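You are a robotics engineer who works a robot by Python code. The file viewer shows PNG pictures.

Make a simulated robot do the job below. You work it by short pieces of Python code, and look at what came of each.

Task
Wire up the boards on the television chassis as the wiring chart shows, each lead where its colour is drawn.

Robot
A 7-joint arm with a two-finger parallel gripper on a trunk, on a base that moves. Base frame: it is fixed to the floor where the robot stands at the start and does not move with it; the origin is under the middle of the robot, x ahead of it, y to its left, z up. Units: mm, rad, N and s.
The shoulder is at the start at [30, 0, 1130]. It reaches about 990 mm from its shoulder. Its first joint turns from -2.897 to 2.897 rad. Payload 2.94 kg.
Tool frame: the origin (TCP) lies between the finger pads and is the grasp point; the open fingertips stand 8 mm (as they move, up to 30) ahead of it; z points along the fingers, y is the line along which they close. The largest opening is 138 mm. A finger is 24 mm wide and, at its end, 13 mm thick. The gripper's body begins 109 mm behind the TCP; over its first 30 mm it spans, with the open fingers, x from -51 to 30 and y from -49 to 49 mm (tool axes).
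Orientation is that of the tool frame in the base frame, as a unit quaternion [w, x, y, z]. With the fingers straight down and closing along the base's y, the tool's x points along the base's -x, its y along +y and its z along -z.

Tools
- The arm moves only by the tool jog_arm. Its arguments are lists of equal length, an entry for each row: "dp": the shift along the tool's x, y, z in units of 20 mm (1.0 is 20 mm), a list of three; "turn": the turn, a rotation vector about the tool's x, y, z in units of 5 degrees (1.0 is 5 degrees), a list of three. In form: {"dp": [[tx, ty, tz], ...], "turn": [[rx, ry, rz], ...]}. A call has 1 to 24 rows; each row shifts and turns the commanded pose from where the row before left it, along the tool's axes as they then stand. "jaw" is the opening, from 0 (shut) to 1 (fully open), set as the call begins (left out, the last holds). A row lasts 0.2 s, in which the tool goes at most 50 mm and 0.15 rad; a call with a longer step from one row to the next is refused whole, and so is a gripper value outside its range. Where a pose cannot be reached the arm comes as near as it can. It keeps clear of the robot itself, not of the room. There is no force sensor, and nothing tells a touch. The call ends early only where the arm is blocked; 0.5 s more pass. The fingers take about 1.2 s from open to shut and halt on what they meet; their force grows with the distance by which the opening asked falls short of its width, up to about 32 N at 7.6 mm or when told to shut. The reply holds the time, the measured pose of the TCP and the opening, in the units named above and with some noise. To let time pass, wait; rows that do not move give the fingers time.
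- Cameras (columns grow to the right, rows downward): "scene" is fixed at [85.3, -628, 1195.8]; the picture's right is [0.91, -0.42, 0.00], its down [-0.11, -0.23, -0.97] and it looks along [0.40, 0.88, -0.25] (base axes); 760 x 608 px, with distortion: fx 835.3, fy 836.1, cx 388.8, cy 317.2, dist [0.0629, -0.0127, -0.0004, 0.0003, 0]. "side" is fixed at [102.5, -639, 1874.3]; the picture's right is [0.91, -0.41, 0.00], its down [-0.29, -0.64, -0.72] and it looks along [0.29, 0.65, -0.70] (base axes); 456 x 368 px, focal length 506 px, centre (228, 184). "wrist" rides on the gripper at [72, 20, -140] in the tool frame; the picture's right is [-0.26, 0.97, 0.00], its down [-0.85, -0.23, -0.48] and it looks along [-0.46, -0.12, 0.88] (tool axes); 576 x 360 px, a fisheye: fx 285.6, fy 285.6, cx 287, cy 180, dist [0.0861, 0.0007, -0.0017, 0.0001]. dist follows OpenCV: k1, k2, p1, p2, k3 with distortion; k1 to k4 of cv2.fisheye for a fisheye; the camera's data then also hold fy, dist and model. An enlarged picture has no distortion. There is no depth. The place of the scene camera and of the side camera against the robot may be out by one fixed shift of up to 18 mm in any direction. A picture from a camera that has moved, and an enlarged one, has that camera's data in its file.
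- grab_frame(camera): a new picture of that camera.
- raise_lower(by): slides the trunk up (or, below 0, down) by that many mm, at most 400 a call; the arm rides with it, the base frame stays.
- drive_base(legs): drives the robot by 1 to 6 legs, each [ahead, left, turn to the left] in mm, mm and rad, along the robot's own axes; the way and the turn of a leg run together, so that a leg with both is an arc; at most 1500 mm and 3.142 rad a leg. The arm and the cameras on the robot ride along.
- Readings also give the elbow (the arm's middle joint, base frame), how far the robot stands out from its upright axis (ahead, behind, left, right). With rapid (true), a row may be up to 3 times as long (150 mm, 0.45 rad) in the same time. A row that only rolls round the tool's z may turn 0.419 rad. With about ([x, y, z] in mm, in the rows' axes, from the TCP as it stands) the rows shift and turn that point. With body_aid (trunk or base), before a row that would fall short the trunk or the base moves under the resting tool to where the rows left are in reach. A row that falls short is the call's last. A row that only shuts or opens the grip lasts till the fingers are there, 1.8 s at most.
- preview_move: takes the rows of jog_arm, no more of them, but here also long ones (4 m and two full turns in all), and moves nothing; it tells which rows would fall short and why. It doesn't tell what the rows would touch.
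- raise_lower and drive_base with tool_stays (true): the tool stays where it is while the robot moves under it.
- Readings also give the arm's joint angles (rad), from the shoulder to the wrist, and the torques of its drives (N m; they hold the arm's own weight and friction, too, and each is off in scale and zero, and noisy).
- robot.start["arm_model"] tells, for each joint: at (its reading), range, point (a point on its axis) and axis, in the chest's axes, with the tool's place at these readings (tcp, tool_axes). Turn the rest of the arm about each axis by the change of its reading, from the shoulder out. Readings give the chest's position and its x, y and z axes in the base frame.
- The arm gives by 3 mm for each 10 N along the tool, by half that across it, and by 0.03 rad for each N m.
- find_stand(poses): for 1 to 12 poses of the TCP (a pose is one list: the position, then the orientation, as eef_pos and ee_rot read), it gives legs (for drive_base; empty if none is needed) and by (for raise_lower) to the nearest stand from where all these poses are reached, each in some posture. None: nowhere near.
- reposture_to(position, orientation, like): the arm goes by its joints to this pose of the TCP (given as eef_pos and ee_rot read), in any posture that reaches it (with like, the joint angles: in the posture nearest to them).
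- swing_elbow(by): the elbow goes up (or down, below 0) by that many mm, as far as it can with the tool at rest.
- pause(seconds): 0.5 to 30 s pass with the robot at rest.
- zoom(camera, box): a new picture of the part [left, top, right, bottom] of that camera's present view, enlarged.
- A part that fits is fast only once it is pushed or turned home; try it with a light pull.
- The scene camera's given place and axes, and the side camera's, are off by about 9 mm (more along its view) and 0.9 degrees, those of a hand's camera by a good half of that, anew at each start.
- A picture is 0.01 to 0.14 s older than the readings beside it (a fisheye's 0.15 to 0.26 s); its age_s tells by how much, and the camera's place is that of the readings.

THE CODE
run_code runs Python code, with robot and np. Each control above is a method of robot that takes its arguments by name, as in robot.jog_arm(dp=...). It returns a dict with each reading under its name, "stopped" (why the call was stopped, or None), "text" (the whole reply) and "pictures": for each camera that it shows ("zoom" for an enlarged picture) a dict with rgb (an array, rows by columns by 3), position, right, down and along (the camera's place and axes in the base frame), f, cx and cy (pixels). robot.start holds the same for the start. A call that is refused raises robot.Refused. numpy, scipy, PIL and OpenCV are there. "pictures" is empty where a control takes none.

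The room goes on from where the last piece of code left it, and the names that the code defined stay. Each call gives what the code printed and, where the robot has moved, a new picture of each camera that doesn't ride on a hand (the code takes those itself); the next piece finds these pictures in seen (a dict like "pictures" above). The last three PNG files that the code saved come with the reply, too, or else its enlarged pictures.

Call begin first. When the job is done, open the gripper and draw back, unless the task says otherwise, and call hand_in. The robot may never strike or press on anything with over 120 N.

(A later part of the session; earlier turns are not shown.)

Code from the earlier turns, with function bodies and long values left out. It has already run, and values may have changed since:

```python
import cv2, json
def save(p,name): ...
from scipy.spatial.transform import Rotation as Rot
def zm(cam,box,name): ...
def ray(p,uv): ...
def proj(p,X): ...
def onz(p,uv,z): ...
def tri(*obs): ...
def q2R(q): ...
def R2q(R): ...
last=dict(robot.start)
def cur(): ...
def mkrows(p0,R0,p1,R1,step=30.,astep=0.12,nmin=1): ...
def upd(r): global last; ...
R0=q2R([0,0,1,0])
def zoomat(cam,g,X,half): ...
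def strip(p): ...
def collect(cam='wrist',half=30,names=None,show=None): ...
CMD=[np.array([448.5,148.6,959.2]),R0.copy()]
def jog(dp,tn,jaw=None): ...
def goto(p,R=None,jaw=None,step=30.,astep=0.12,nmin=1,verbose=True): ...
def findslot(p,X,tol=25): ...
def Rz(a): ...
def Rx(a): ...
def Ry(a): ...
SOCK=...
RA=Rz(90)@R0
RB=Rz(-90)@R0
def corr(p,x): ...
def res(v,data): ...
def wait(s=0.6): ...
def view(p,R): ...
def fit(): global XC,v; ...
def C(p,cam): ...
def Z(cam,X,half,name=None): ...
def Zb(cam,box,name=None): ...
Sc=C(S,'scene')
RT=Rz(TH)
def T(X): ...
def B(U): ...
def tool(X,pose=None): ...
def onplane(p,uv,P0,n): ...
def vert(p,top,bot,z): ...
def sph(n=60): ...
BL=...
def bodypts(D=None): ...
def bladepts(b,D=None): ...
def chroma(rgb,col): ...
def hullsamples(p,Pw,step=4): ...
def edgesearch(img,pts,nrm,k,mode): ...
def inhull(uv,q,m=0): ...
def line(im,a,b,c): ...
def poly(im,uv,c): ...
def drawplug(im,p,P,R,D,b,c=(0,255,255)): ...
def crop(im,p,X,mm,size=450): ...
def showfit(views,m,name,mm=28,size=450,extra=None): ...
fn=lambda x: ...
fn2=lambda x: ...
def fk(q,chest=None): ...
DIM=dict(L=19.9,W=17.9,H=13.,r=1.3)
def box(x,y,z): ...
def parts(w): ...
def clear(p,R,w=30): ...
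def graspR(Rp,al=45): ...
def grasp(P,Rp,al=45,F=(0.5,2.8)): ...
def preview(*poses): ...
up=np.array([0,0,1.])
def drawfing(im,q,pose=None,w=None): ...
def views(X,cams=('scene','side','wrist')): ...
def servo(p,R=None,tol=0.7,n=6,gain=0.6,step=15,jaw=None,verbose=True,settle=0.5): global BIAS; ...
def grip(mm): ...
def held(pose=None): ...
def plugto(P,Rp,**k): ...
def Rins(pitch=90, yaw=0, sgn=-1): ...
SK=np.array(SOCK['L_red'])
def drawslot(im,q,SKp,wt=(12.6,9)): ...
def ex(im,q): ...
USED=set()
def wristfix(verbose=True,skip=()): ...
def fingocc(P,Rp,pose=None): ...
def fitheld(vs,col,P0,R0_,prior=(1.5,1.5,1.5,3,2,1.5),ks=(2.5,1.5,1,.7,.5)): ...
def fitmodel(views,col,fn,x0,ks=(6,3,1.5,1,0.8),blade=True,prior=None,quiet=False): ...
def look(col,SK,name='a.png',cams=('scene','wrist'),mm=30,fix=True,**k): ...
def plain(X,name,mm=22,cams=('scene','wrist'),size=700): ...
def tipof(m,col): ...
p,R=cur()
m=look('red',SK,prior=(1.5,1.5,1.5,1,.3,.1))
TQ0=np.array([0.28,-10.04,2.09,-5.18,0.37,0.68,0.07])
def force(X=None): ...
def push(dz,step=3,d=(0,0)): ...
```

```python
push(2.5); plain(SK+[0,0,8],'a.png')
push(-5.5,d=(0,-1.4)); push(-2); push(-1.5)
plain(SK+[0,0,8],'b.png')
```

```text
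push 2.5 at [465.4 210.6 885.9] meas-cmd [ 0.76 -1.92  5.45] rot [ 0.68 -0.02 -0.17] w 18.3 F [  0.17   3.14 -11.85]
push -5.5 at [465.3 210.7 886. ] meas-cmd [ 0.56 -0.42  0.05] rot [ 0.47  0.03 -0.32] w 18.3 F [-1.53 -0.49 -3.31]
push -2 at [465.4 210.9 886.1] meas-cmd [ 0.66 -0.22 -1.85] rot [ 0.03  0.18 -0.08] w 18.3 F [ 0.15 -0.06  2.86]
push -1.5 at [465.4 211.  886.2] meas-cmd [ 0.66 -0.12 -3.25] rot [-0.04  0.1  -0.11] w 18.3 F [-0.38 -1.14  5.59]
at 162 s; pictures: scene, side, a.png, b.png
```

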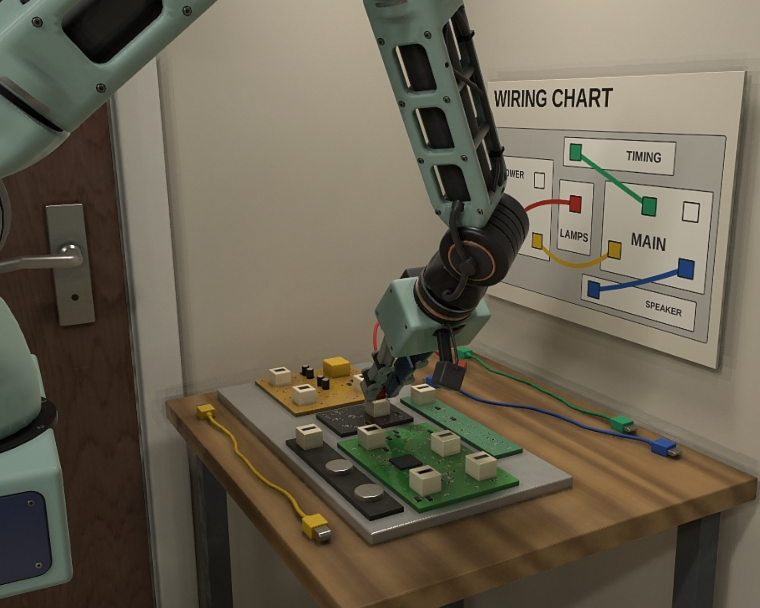

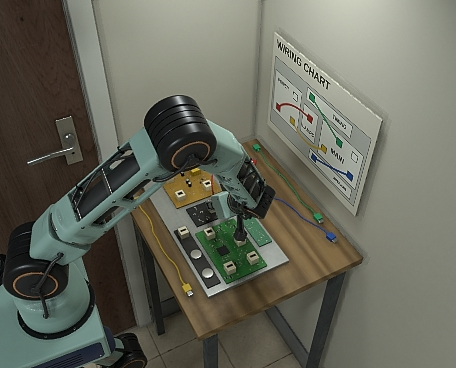

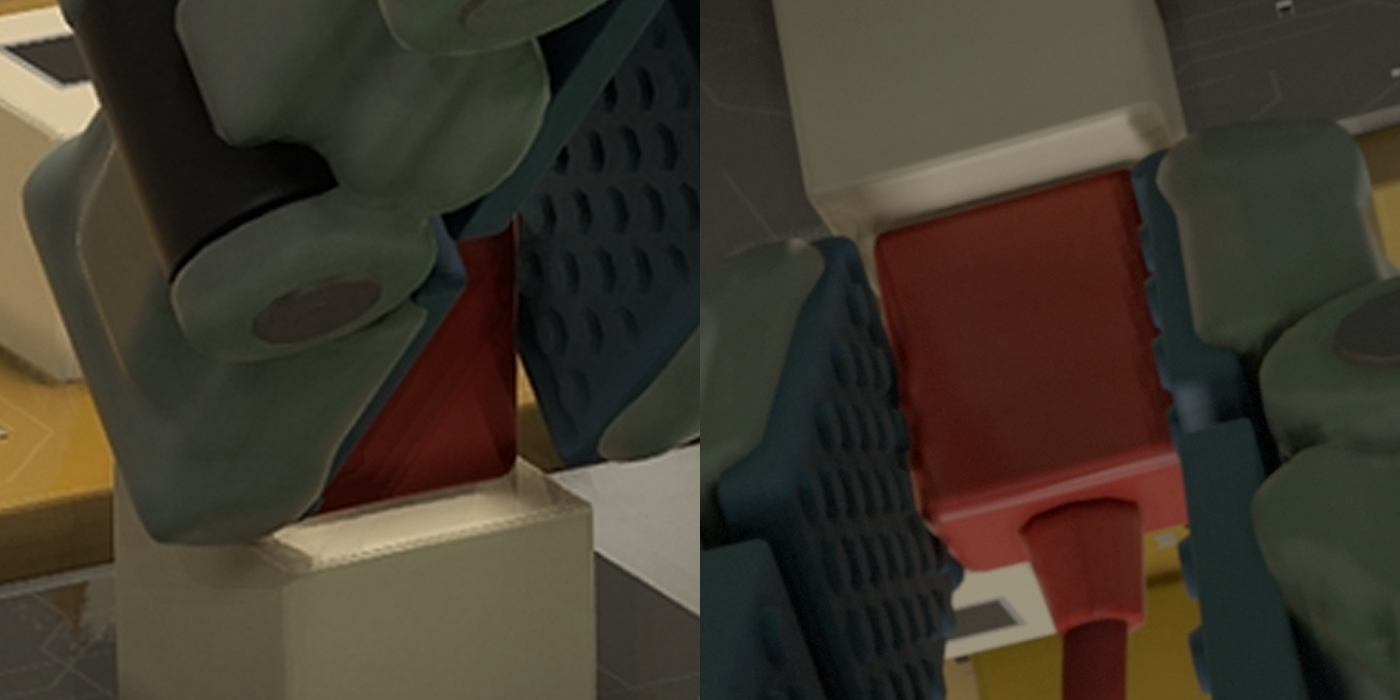

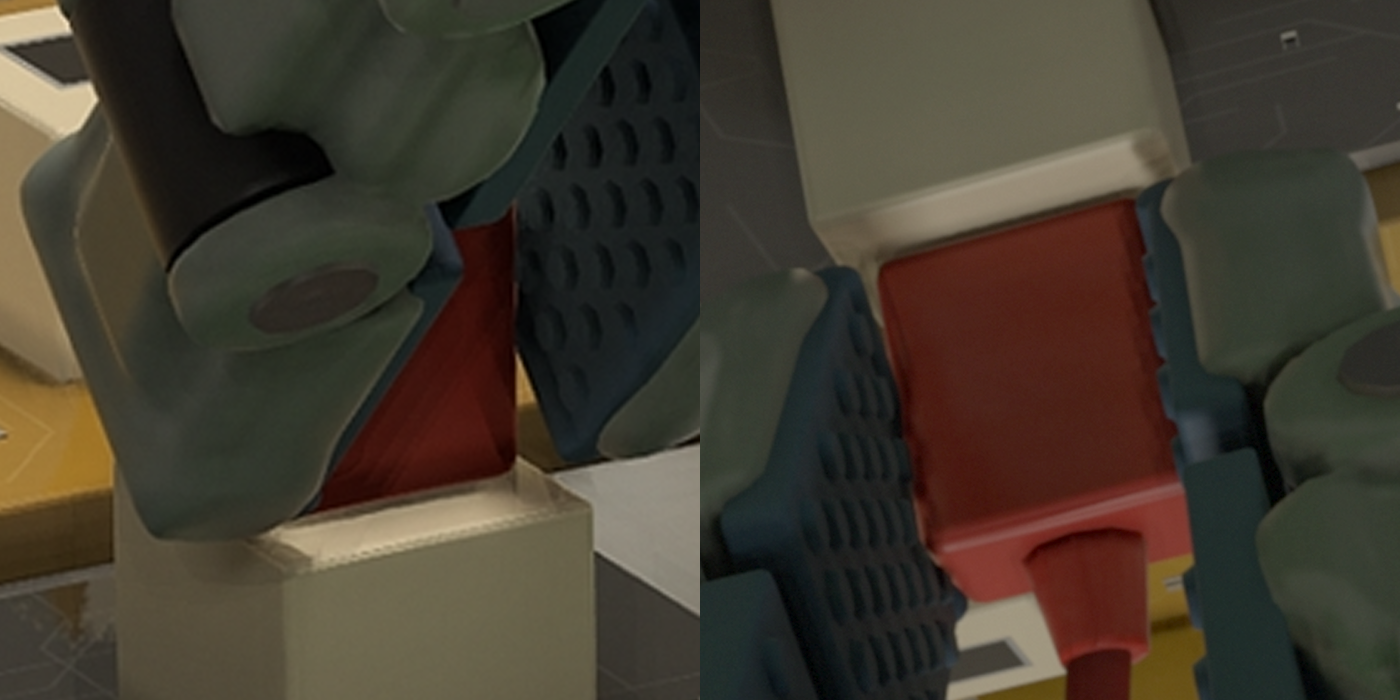

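```python
push(7); push(-3.5)
grip(32)
goto(CMD[0]-CMD[1][:,2]*45+[0,0,5],step=12); goto(B([440,-20,1000]),RT@RA); wait()
Zb('scene',[320,280,520,440],'a.png'); Zb('side',[180,130,300,226],'b.png'); plain(SK+[0,0,8],'c.png',cams=('scene','side'))
```

```text
push 7 at [465.5 210.5 885.9] meas-cmd [ 0.76 -0.62  3.45] rot [ 0.65  0.09 -0.04] w 18.3 F [ 0.06 -1.74 -5.05]
push -3.5 at [465.4 210.6 886. ] meas-cmd [ 0.66 -0.52  0.05] rot [ 0.47  0.03 -0.32] w 18.3 F [-1.4  -2.47 -1.06]
grip 32.0 [465.  209.9 884.9]
at [467.3 177.7 921.1] err [ 0.51 -1.55 -1.55] rot err deg [ 0.47 -0.    0.19] w 32.0 t 167.6 q [ 0.28  0.67  0.29  1.97  0.87  0.84 -2.38]
at [ 441.5    8.8 1000.5] err [ 1.17 -1.52  0.5 ] rot err deg [ 0.41 -0.07  0.19] w 32.0 t 169.6 q [-0.06  0.25 -0.05  2.02  0.02  0.88 -1.64]
at 170 s; pictures: scene, side, a.png, b.png, c.png
```

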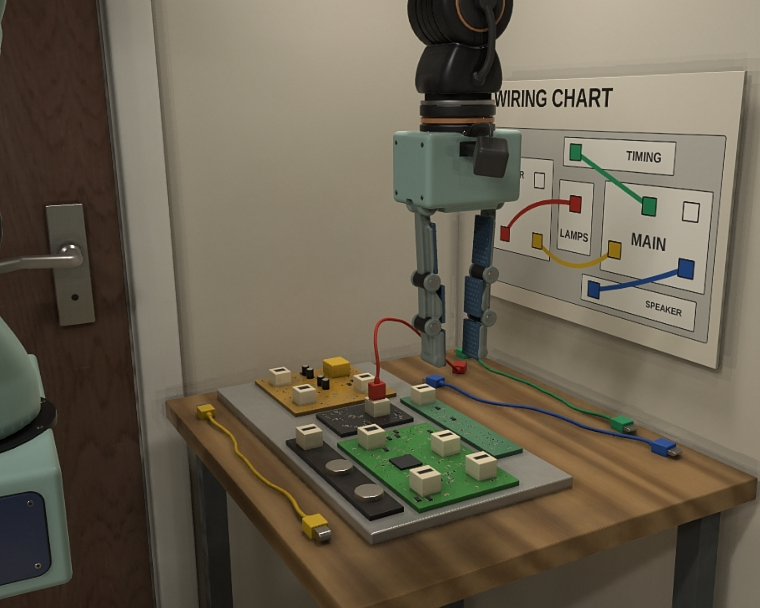

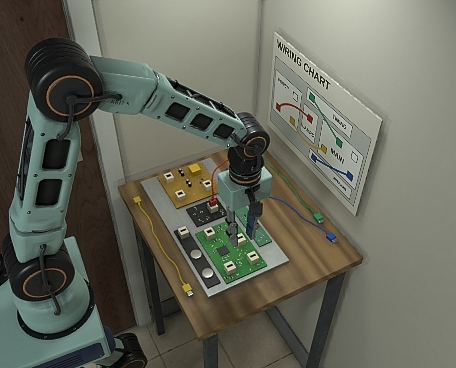

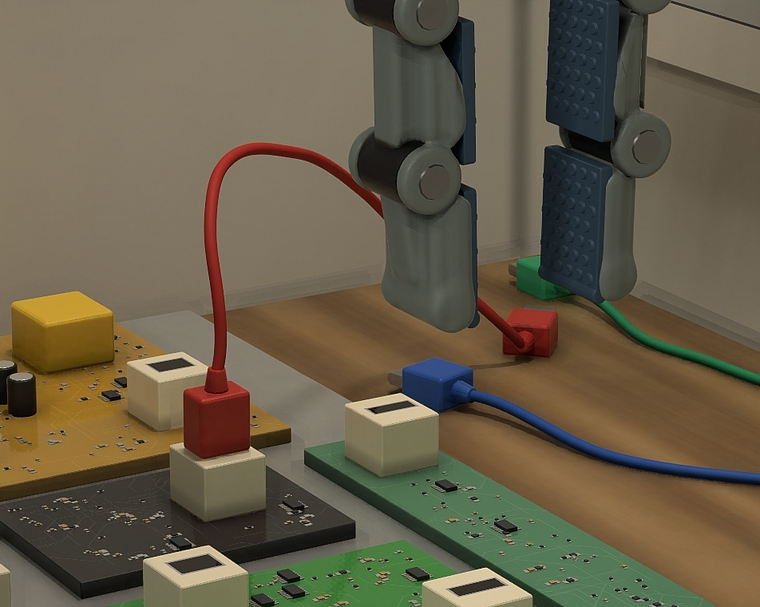

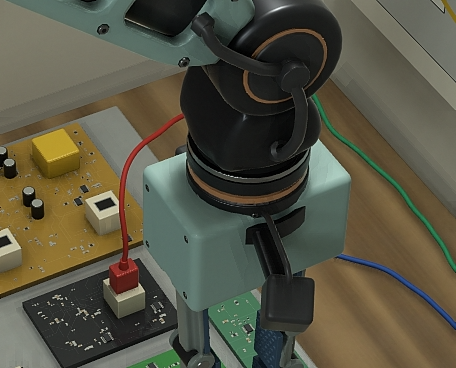

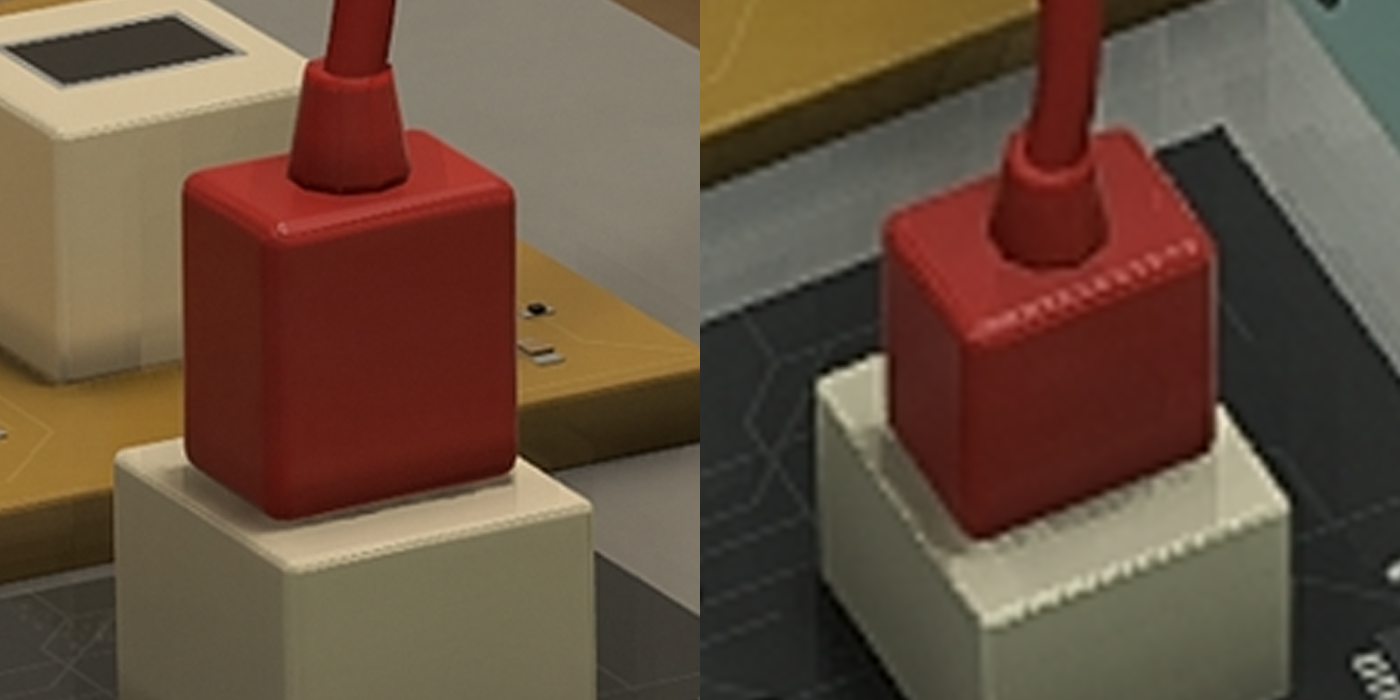

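```python
goto(B([400,-130,1030]),RT@R0); wait()
def seated(k,col,name=None):
    SKp=np.array(SOCK[k]); vs=views(SKp+[0,0,10],('scene','side'))
    fn=lambda x:(SKp+B([x[0],x[1],10+x[2]]),Rins(90),DIM,BL[col])
    x=fitmodel(vs,col,fn,[0,0,1],ks=(2,1,.7,.5),blade=False,prior=[5,5,10])
    if name: showfit(vs,fn(x),name,mm=22,size=500)
    return x
seated('L_red','red','b.png')
Xf=onz(Sc,(459,367),826)[0]; print(T(Xf))
vs=views(Xf,('scene','side'))
fn=lambda x:(x[:3],Rz(x[3])@Ry(x[4])@Rx(x[5]),DIM,BL['red'])
x=fitmodel(vs,'red',fn,[*Xf,60,0,0],blade=False,ks=(6,4,3,1.5,1,.7)); showfit(vs,fn(x),'a.png',mm=45,size=600); print(T(x[:3]))
```

```text
at [ 408.2 -102.7 1026.3] err [ 0.2  -0.53 -3.7 ] rot err deg [ 0.    0.   -0.05] w 32.0 t 173.4 q [-0.04  0.16 -0.33  2.05  0.07  0.94 -0.39]
fit [ 0.19  0.39 -0.29] n [102, 41] med 0.167
[677.67 326.06 826.  ]
fit [664.54 389.43 818.2   48.65  -0.99  -0.57] n [40, 0] med 0.027
[689.76 342.79 818.2 ]
at 174 s; pictures: scene, side, b.png, a.png
```

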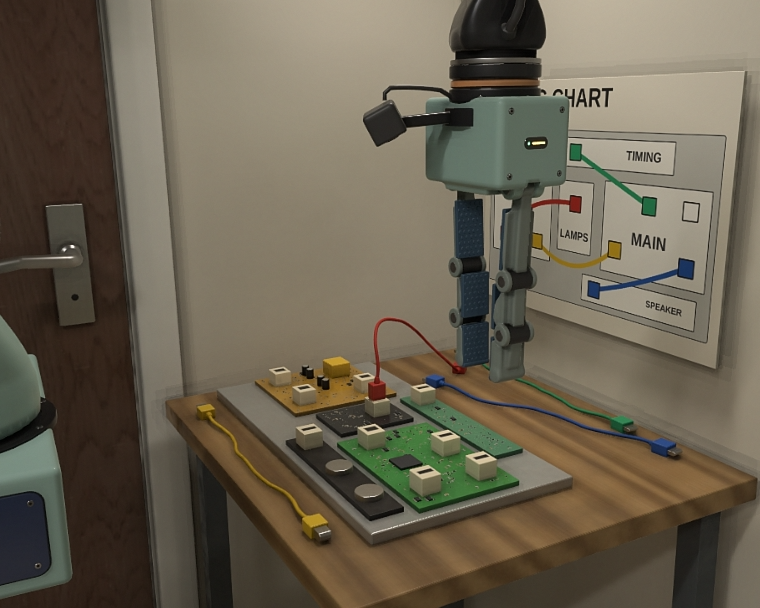

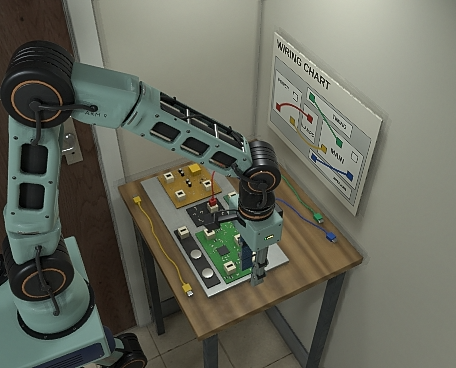

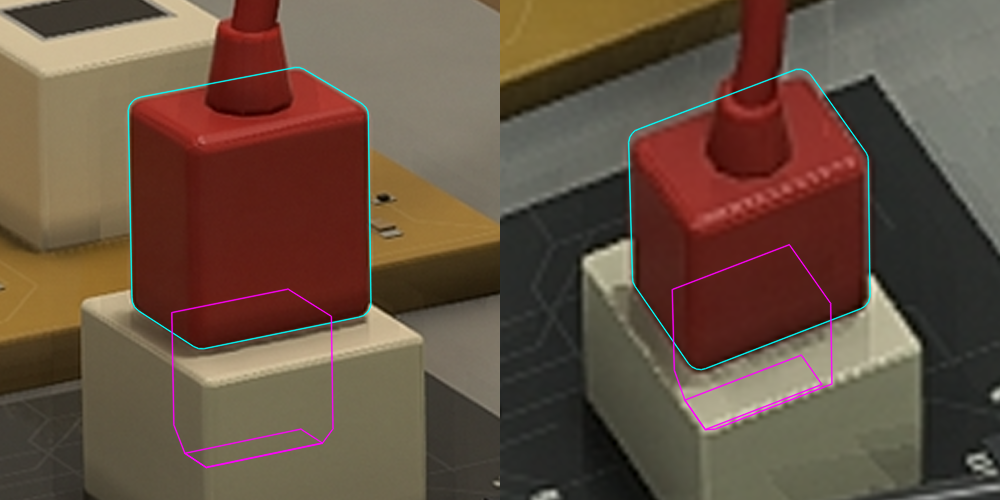

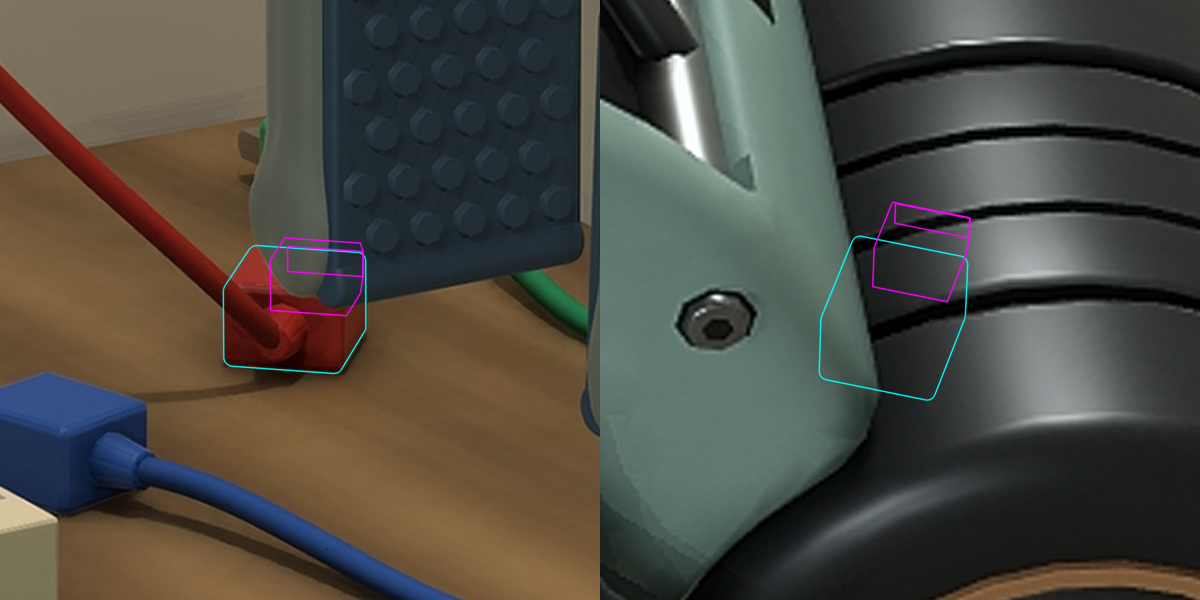

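```python
PARK=np.array([380,170,1160.])
goto([400,0,1120],RT@R0); goto(PARK,RT@R0); wait()
vs=views(Xf,('scene','side'))
x=fitmodel(vs,'red',fn,[*Xf,50,0,0],blade=False,ks=(6,4,3,1.5,1,.7)); showfit(vs,fn(x),'a.png',mm=45,size=600); print(T(x[:3]))
sA=Zb('scene',[320,280,520,440],'b.png'); sB=Zb('side',[180,130,300,226],'c.png')
```

```text
at [ 399.9    2.3 1117.3] err [-0.1  2.3 -2.7] rot err deg [-0.23 -0.01  0.18] w 32.0 t 175.4 q [-0.2  -0.   -0.2   1.96 -0.01  1.18 -0.06]
at [ 380.6  171.  1158.9] err [ 0.6  1.  -1.1] rot err deg [-0.    0.11  0.07] w 32.0 t 179.6 q [-2.26 -0.17 -1.68  1.8  -0.17  1.33  0.56]
fit [652.3  368.03 826.32  50.54   1.23   0.93] n [69, 33] med 0.07
[676.08 322.28 826.32]
at 180 s; pictures: scene, side, a.png, b.png, c.png
```

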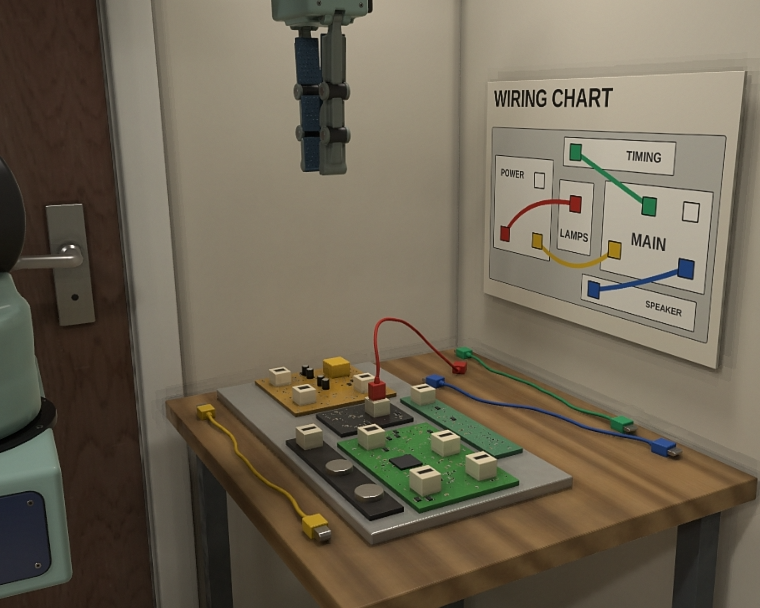

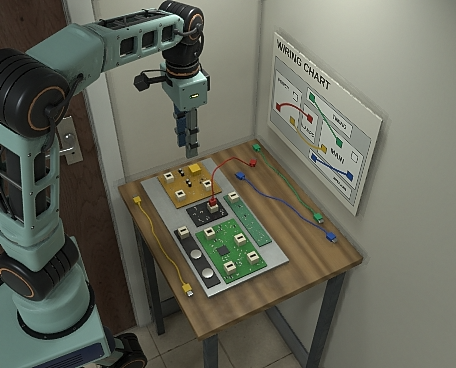

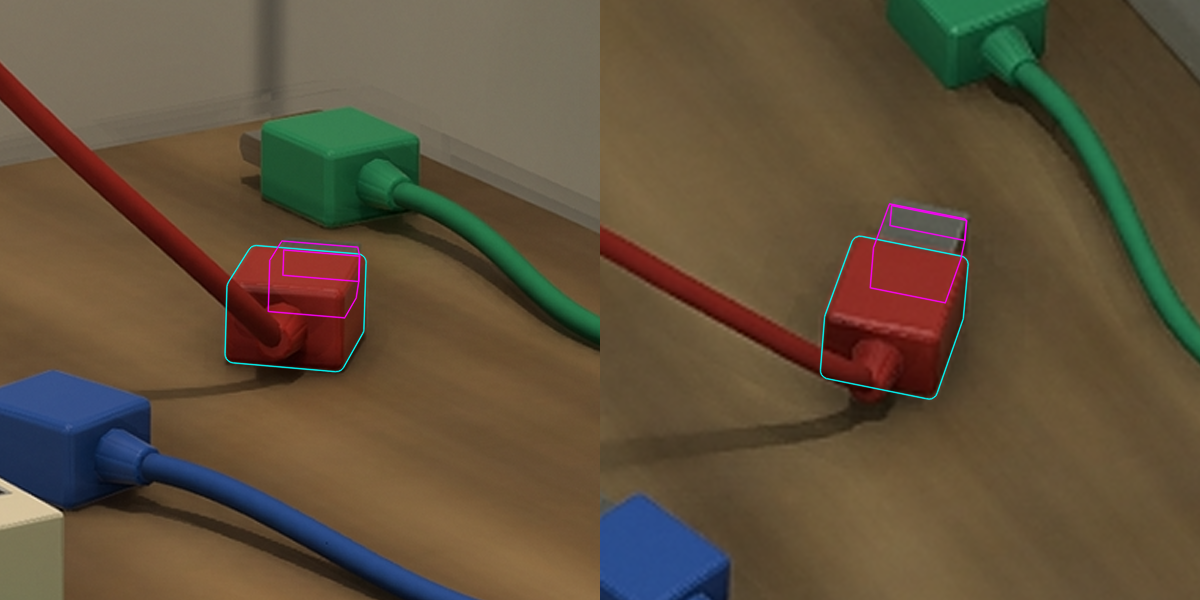

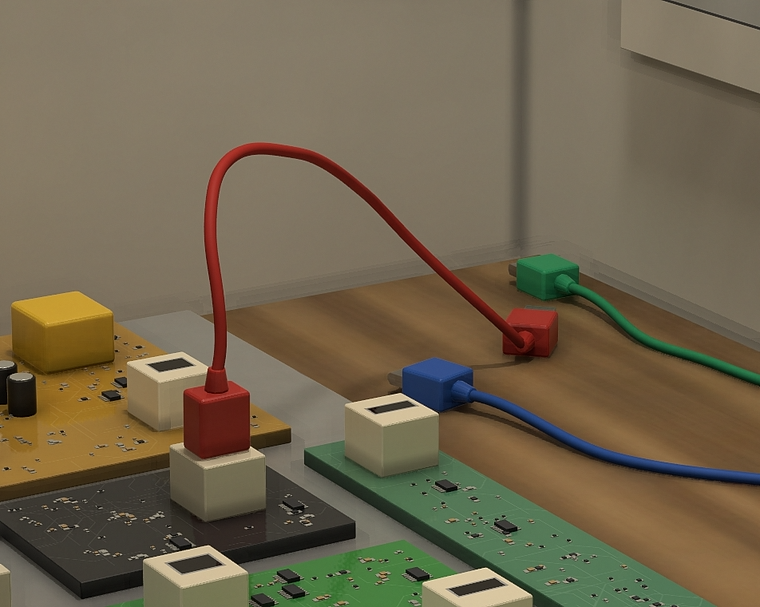

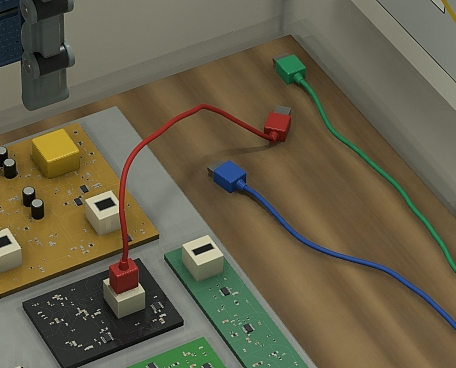

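```python
from scipy.sparse.csgraph import dijkstra
from scipy.sparse import coo_matrix
from scipy.ndimage import distance_transform_edt, gaussian_filter1d
def path2d(p,col,A,Bp):
    ch=cv2.GaussianBlur(chroma(p['rgb'],col),(0,0),0.7); dt=distance_transform_edt(ch>.5)
    cost=np.where(ch>.5,1/(np.minimum(dt,4)+.2),np.where(ch>.3,4,12.)); H,W=cost.shape; idx=np.arange(H*W).reshape(H,W); r=[];c=[];w=[]
    for dy,dx in((0,1),(1,0),(1,1),(1,-1)):
        a=idx[:H-dy,max(0,-dx):W-max(0,dx)].ravel(); b=idx[dy:,max(0,dx):W-max(0,-dx)].ravel()
        r.append(a);c.append(b);w.append((cost.ravel()[a]+cost.ravel()[b])*np.hypot(dx,dy))
    G=coo_matrix((np.concatenate(w),(np.concatenate(r),np.concatenate(c))),shape=(H*W,H*W)).tocsr()
    a,b=[idx[int(np.clip(round(u[1]),0,H-1)),int(np.clip(round(u[0]),0,W-1))] for u in proj(p,[A,Bp])]
    _,pr=dijkstra(G,directed=False,indices=a,return_predecessors=True); o=[b]
    while o[-1]!=a: o.append(pr[o[-1]])
    o=np.array(o[::-1]); return gaussian_filter1d(np.c_[o%W,o//W].astype(float),2,axis=0,mode='nearest')
def cable3d(p1,p2,col,A,Bp,n=34):
    from scipy.spatial import cKDTree
    u1,u2=path2d(p1,col,A,Bp),path2d(p2,col,A,Bp)
    def rsm(u,m):
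        s=np.r_[0,np.cumsum(np.linalg.norm(np.diff(u,axis=0),axis=1))]; t=np.linspace(0,s[-1],m); return np.stack([np.interp(t,s,u[:,k]) for k in range(u.shape[1])],1)
    u1,u2=rsm(u1,200),rsm(u2,200); d1,d2=ray(p1,u1),ray(p2,u2); b=p2['position']-p1['position']
    cr=np.cross(d1[:,None],d2[None]); D=abs(cr@b)/np.linalg.norm(cr,axis=2)
    Cc=np.full((201,201),1e9);Cc[0,0]=0
    for i in range(200):
        for j in range(200): Cc[i+1,j+1]=D[i,j]+min(Cc[i,j],Cc[i,j+1]+.4,Cc[i+1,j]+.4)
    i=j=200;X=[]
    while i>0 and j>0:
        X.append(tri((p1,u1[i-1]),(p2,u2[j-1]))[0]); k=np.argmin([Cc[i-1,j-1],Cc[i-1,j]+.4,Cc[i,j-1]+.4]); i-=k!=2; j-=k!=1
    X=gaussian_filter1d(np.array(X[::-1]),3,axis=0,mode='nearest'); print('len',np.linalg.norm(np.diff(X,axis=0),axis=1).sum())
    return rsm(X,n)
PP=np.array([652.3,368.,826.1]); Rp=Rz(50.5)
cab=cable3d(sA,sB,'red',PP-18*Rp[:,0],SK+[0,0,28])
for al in (45,35):
    pg,Rg=grasp(PP,Rp,al); print(al,clear(pg,Rg))
    print(np.c_[T(cab),(cab-PP)@Rp,(cab-pg)@Rg][::1 if al==45 else 100].round(0))
```

```text
len 293.7991105089909
45 {'tip': (51, 95, 1), 'kn': (57, 102, 19), 'body': (91, 144, 71), 'cam': (70, 150, 152), 'wrist': (131, 186, 140), 'drum': (155, 212, 158)}
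[[ 665.  311.  826.  -16.    1.    0.  -13.   -1.   20.]
 [ 659.  313.  832.  -18.    6.    6.  -11.   -6.   14.]
 [ 653.  312.  838.  -23.   10.   12.  -10.  -10.    6.]
 [ 647.  312.  845.  -27.   15.   18.   -9.  -15.   -1.]
 [ 640.  313.  851.  -31.   20.   25.   -7.  -20.   -8.]
 [ 634.  314.  857.  -35.   25.   31.   -5.  -25.  -16.]
 [ 628.  314.  864.  -39.   29.   37.   -3.  -29.  -23.]
 [ 622.  314.  870.  -43.   34.   44.   -2.  -34.  -31.]
 [ 616.  313.  876.  -48.   38.   50.   -1.  -38.  -38.]
 [ 609.  312.  883.  -53.   41.   56.   -0.  -41.  -46.]
 [ 603.  310.  888.  -59.   44.   62.   -0.  -44.  -55.]
 [ 597.  306.  894.  -66.   46.   68.   -1.  -46.  -63.]
 [ 591.  302.  898.  -74.   48.   72.   -3.  -48.  -72.]
 [ 585.  297.  903.  -81.   49.   77.   -6.  -49.  -80.]
 [ 579.  292.  907.  -89.   50.   81.   -8.  -50.  -89.]
 [ 573.  287.  912.  -97.   51.   85.  -10.  -51.  -98.]
 [ 566.  283.  916. -104.   52.   90.  -13.  -52. -106.]
 [ 560.  278.  920. -112.   54.   93.  -16.  -54. -114.]
 [ 553.  273.  923. -120.   55.   97.  -19.  -55. -122.]
 [ 547.  268.  926. -128.   57.  100.  -22.  -57. -130.]
 [ 540.  263.  929. -137.   58.  103.  -26.  -58. -138.]
 [ 533.  258.  932. -145.   60.  106.  -30.  -60. -146.]
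 [ 525.  254.  934. -153.   62.  108.  -34.  -62. -154.]
 [ 518.  249.  936. -162.   65.  110.  -39.  -65. -161.]
 [ 511.  244.  938. -170.   66.  111.  -44.  -66. -168.]
 [ 503.  240.  936. -179.   68.  110.  -51.  -68. -173.]
 [ 497.  235.  933. -187.   69.  106.  -59.  -69. -176.]
 [ 493.  231.  925. -192.   70.   99.  -68.  -70. -175.]
 [ 489.  225.  920. -199.   68.   94.  -76.  -68. -176.]
 [ 487.  220.  913. -204.   67.   87.  -85.  -67. -175.]
 [ 485.  215.  906. -209.   65.   80.  -94.  -65. -173.]
 [ 484.  213.  898. -211.   64.   72. -101.  -64. -169.]
 [ 483.  208.  890. -215.   62.   64. -109.  -62. -167.]
 [ 479.  203.  884. -222.   61.   58. -118.  -61. -167.]]
35 {'tip': (50, 94, 2), 'kn': (53, 99, 24), 'body': (76, 129, 94), 'cam': (49, 128, 162), 'wrist': (106, 160, 172), 'drum': (128, 183, 191)}
[[665. 311. 826. -16.   1.   0. -15.  -1.  22.]]
at 180 s; pictures: none, as the robot has not moved
```

```python
def repost(p,R,like):
    r=upd(robot.reposture_to(position=[float(a) for a in p],orientation=[float(a) for a in R2q(R)],like=like)); wait()
    CMD[0],CMD[1]=np.array(p,float),R.copy(); print(cur()[0],np.array(last['joint angles']),last['elbow'],last['chest position'])
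repost([480,150,1100],RT@R0,[-0.45,0.35,-0.2,1.65,0.1,1.2,0.3])
def Fof(al,ma=0.7,mn=0.3):
    s,c=np.sin(np.radians(al)),np.cos(np.radians(al)); return (10-ma-12.5*c,-6.5+mn+12.5*s)
print(Fof(45),Fof(35))
pg,Rg=grasp(PP,Rp,35,Fof(35))
preview((np.array([520,220,1080]),RT@RB),(pg+[0,0,110],Rg),(pg,Rg))
goto([520,220,1080],RT@RB); goto(pg+[0,0,120],Rg); wait()
```

```text
Traceback (most recent call last):
  File "code38", line 5, in <module>
    repost([480,150,1100],RT@R0,[-0.45,0.35,-0.2,1.65,0.1,1.2,0.3])
    ~~~~~~^^^^^^^^^^^^^^^^^^^^^^^^^^^^^^^^^^^^^^^^^^^^^^^^^^^^^^^^^
  File "code38", line 3, in repost
    r=upd(robot.reposture_to(position=[float(a) for a in p],orientation=[float(a) for a in R2q(R)],like=like)); wait()
          ~~~~~~~~~~~~~~~~~~^^^^^^^^^^^^^^^^^^^^^^^^^^^^^^^^^^^^^^^^^^^^^^^^^^^^^^^^^^^^^^^^^^^^^^^^^^^^^^^^^
Refused: it found no way there; nothing moved
at 180 s; pictures: scene, side
```

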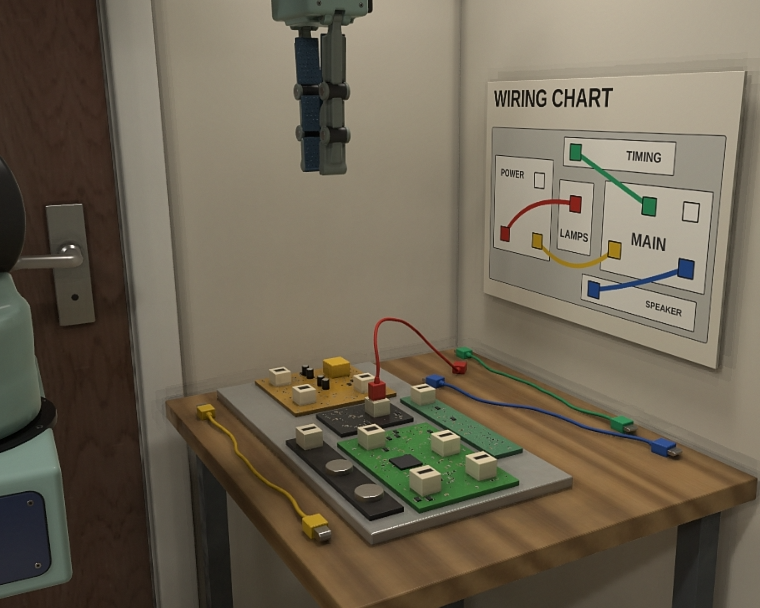

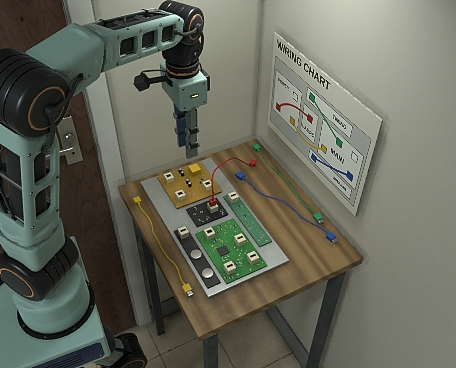

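```python
print(last['joint angles'],last['elbow'])
for p_,like in (([380,170,1160],[-0.45,0.0,0,1.8,0,1.3,0.5]),([430,150,1140],[-0.45,0.12,-0.1,1.75,0.0,1.25,0.3]),([430,100,1160],[-0.8,0.1,-0.55,1.75,0.0,1.3,0.2])):
    try:
        repost(p_,RT@R0,like); break
    except robot.Refused as e: print(p_,e)
```

```text
[-2.25, -0.164, -1.67, 1.805, -0.164, 1.325, 0.55] [95.7, -28.4, 1484.1]
[380, 170, 1160] it found no way there; nothing moved
[ 430.7  150.3 1140.6] [-0.44  0.14 -0.09  1.73  0.01  1.28  0.28] [106.5, 32.4, 1482.9] [0.8, 1.4, 1128.9]
at 185 s; pictures: scene, side
```

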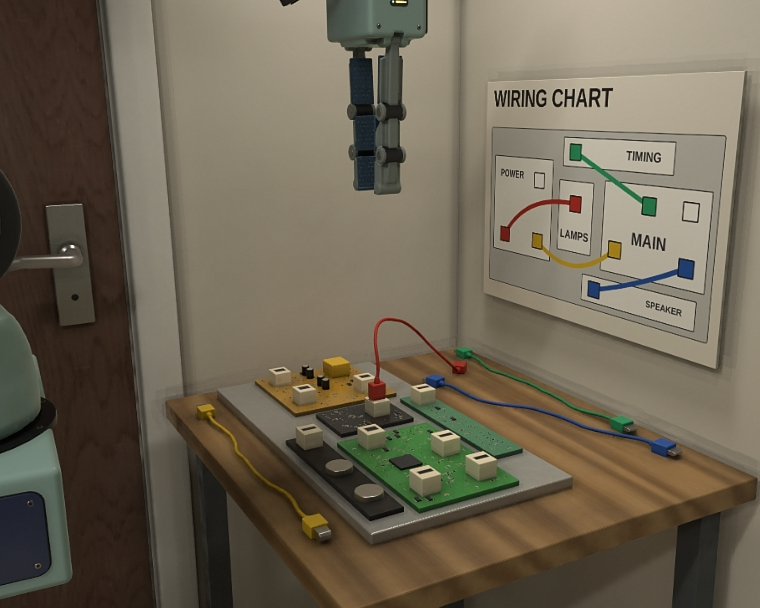

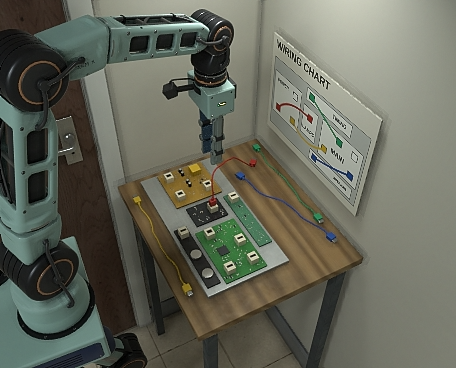

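```python
print(last['text'])
PARK=np.array([440,200,1130.])
def Fof(al,ma=0.7,mn=0.3):
    s,c=np.sin(np.radians(al)),np.cos(np.radians(al)); return (10-ma-12.5*c,-6.5+mn+12.5*s)
print(Fof(45),Fof(35))
pg,Rg=grasp(PP,Rp,35,Fof(35))
preview((np.array([520,220,1080]),RT@RB),(pg+[0,0,110],Rg),(pg,Rg))
goto([520,220,1080],RT@RB); goto(pg+[0,0,120],Rg); wait(1)
xw=wristfix()
vs=views(PP)
showfit(vs,(PP,Rp,DIM,BL['red']),'a.png',mm=55,size=520,extra=drawfing)
```

```text
time: 185.2
eef_pos: [430.7, 150.3, 1140.6]
ee_rot: [-0.001, -0.033, 0.999, 0.0]
grip_width: 32.0
joint angles: [-0.438, 0.138, -0.089, 1.73, 0.014, 1.278, 0.281]
joint torques: [0.53, -7.49, -0.16, -9.91, -0.14, -0.02, 0.1]
elbow: [106.5, 32.4, 1482.9]
trunk travel left (down, up): [-350.0, 104.0]
robot x, y, heading: [1.3, -0.4, 0.0]
stands out: [482.0, 283.0, 283.0, 283.0]
chest position: [0.8, 1.4, 1128.9]
chest axes: [[1.0, 0.0, 0.0], [0.0, 1.0, 0.0], [0.0, 0.0, 1.0]]
(np.float64(0.46116523516815633), np.float64(2.6388347648318424)) (np.float64(-0.9394005536123959), np.float64(0.9697054543880759))
every row is in reach
at [ 519.3  220.3 1078. ] err [-0.7  0.3 -2. ] rot err deg [-0.25  0.23 -0.22] w 32.0 t 188.4 q [-0.61  0.49 -0.27  1.43  0.13  1.25  1.84]
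at [641.3 351.4 968.9] err [ 0.36 -2.82 -2.33] rot err deg [-0.04 -0.01 -0.01] w 32.0 t 190.6 q [-0.49  0.72 -0.1   1.5   0.76  0.47  2.09]
wristfix [ 0.1   0.44 -0.24 -0.11  0.01 -0.03] [('P_empty', [0.0, 0.0])]
at 192 s; pictures: scene, side, a.png
```

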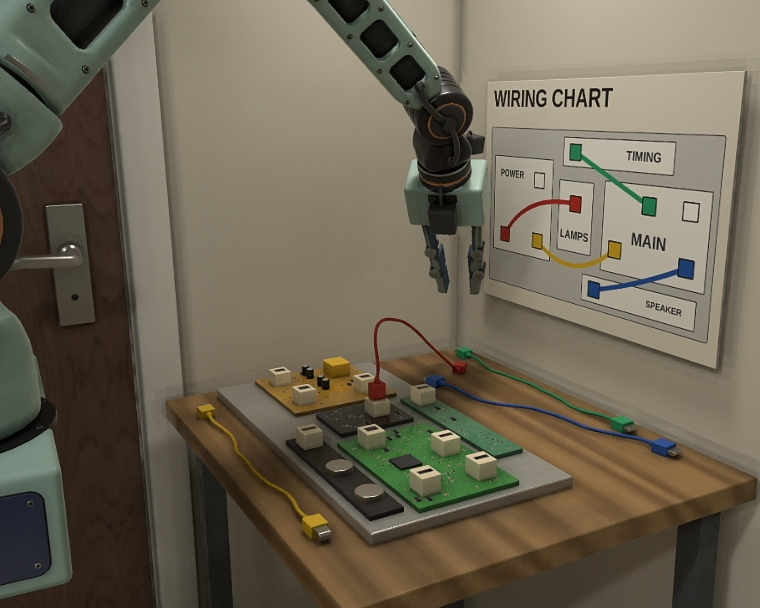

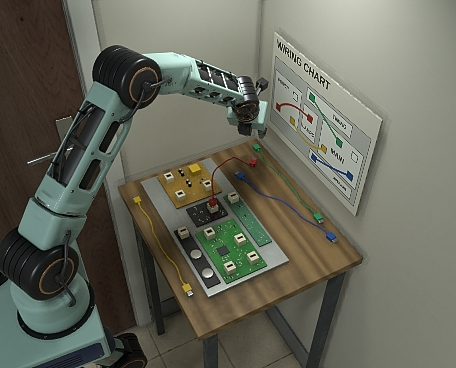

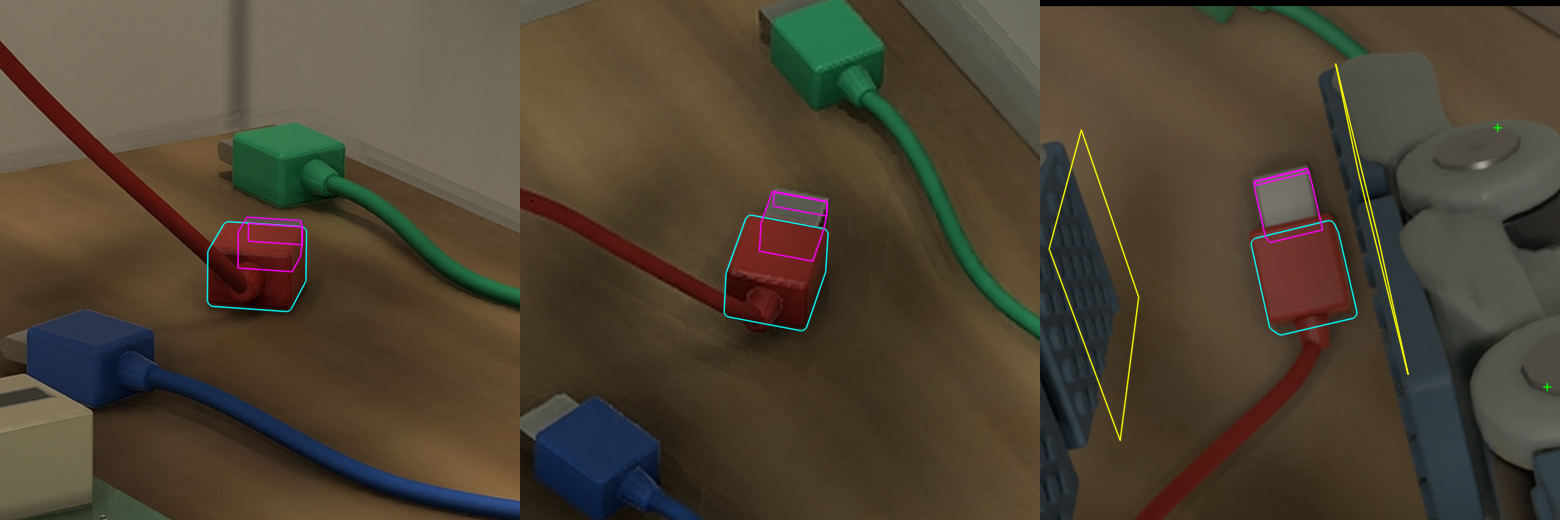

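```python
BIAS=cur()[0]-CMD[0]
servo(pg+25*up+8*Rp[:,0],Rg,tol=1.5,n=2)
servo(pg+10*up+5*Rp[:,0],Rg,tol=1.2,n=2,step=6)
vs=views(PP)
showfit(vs,(PP,Rp,DIM,BL['red']),'a.png',mm=45,size=520,extra=drawfing)
```

```text
servo 2 at [645.9 360.7 876. ] err [-0.13  0.31 -0.23] rot [-0.1   0.05  0.15] bias [-0.24 -1.11 -1.1 ] w 32.0 tq [  0.29 -14.23   0.35  -8.78   0.1   -0.34   0.11]
servo 2 at [645.1 358.4 861.5] err [0.98 0.32 0.27] rot [-0.1   0.05  0.15] bias [-0.49 -0.26 -0.34] w 32.0 tq [  0.18 -14.13   0.7   -8.71   0.1   -0.33   0.1 ]
at 197 s; pictures: scene, side, a.png
```

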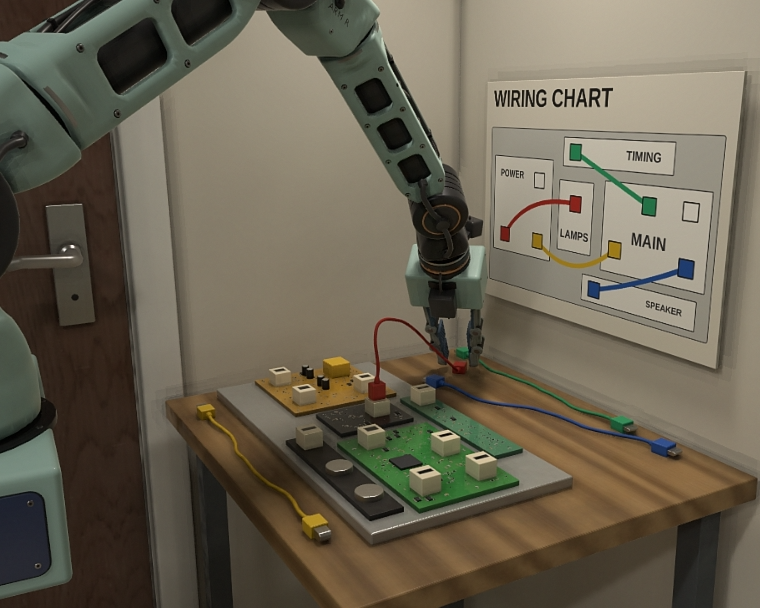

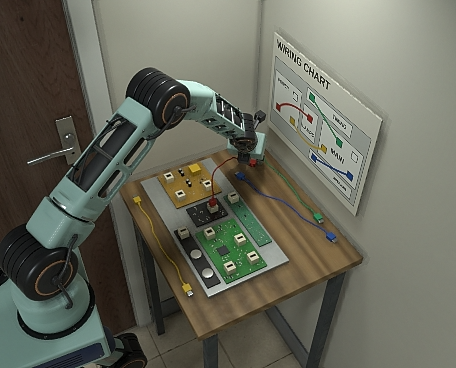

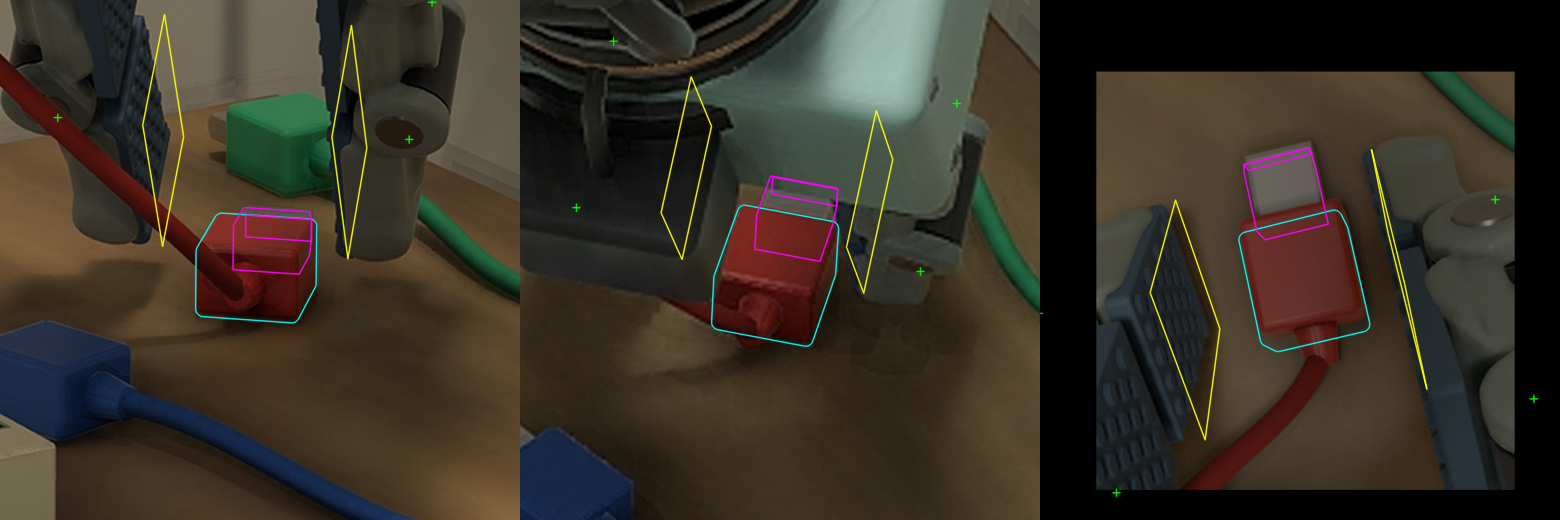

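```python
pg2=pg+1.2*Rp[:,0]+1.0*Rg[:,1]-0.3*up
servo(pg2,Rg,tol=0.7,n=4,step=4)
vs=views(PP)
showfit(vs,(PP,Rp,DIM,BL['red']),'a.png',mm=35,size=520,extra=drawfing)
```

```text
servo 1 at [642.8 355.1 850.3] err [ 0.33  0.59 -0.63] rot [-0.1   0.05  0.15] bias [-0.49 -0.26 -0.34] w 32.0 tq [  0.78 -14.07   0.8   -8.38   0.07  -0.27   0.03]
at 199 s; pictures: scene, side, a.png
```

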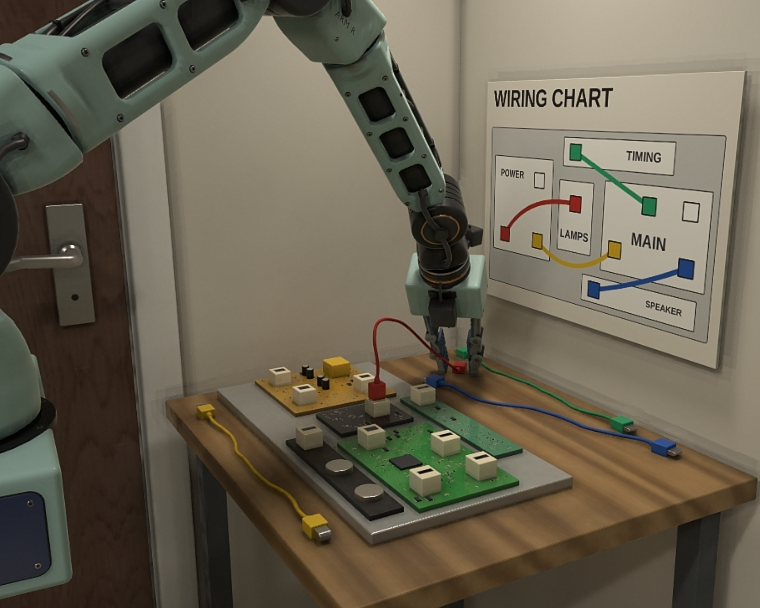

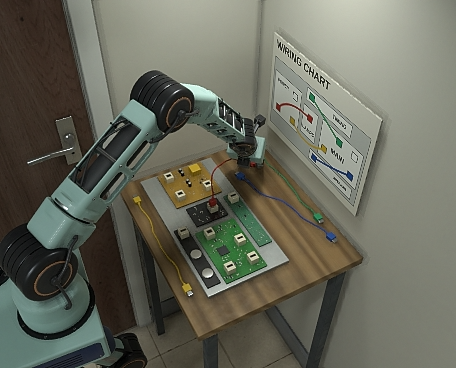

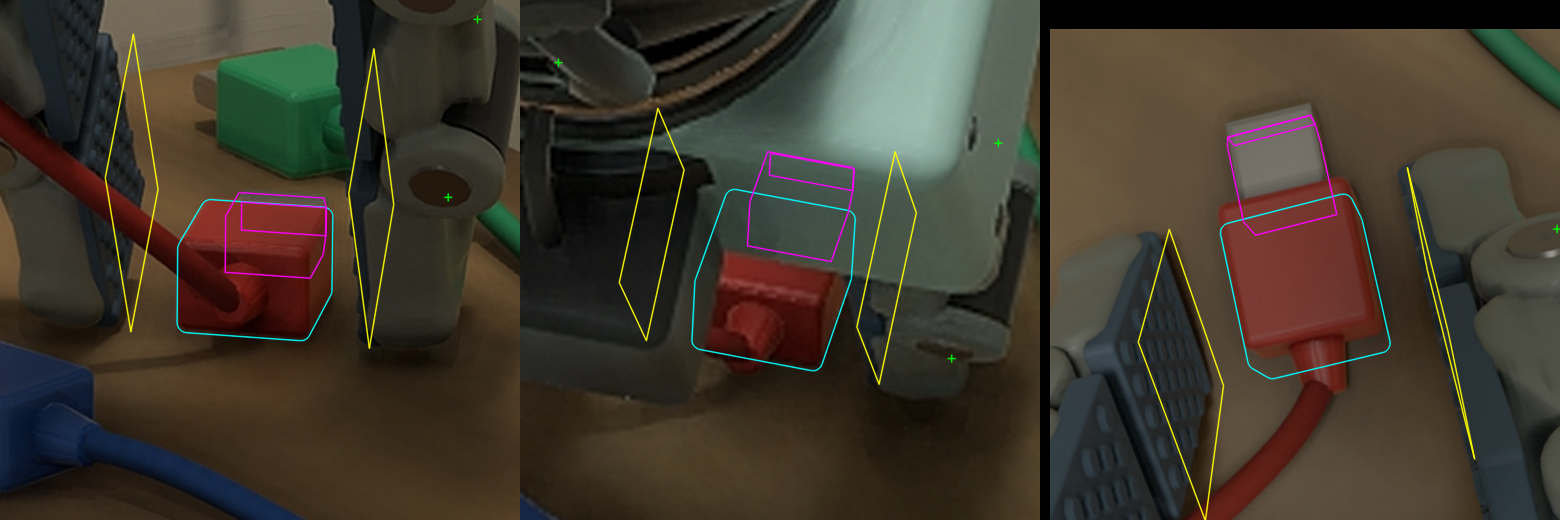

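```python
servo(pg2+1.3*Rp[:,0]+0.5*Rg[:,1],Rg,tol=0.7,n=3,step=4)
grip(22); grip(0)
p,R=cur(); HP=(PP+2*Rp[:,0]-p)@R; HR=Rg.T@Rp; HP[1]=0; print(HP)
goto(CMD[0]+[0,0,15],step=8); wait(1)
def lookheld(col,name='a.png',cams=('wrist',),mm=28,prior=(1,1,1,1,.3,.1)):
    P_,R_=held(); vs=views(P_+R_[:,0]*4,cams); m=fitheld(vs,col,P_,R_,prior=prior)
    showfit(vs,m,name,mm=mm,size=560); p,R=cur(); print('HP',(m[0]-p)@R,'rot',np.degrees(Rot.from_matrix(R_.T@m[1]).as_rotvec())); return m
m=lookheld('red',cams=('scene','wrist'))
```

```text
servo 3 at [643.7 356.2 852.4] err [0.01 1.01 1.47] rot [-0.    0.09  0.18] bias [-0.38  1.64  1.47] w 32.0 tq [  1.61 -13.28   0.02  -8.05  -0.03  -0.56   0.06]
grip 21.4 [644.6 354.  849.6]
grip 17.7 [643.9 354.4 850.9]
[ 0.4   0.   30.55]
at [643.8 353.2 865.2] err [-0.3  -0.73  0.16] rot err deg [-0.05 -0.05  0.13] w 17.7 t 205.3 q [-0.38  0.91  0.07  1.5   0.85  0.28  1.89]
fit [-0.9   1.71  0.31  3.65  0.61  4.16] n [35, 0, 59, 75] med 0.051
HP [ 1.19 -1.78 30.73] rot [4.16 3.65 0.61]
at 206 s; pictures: scene, side, a.png
```

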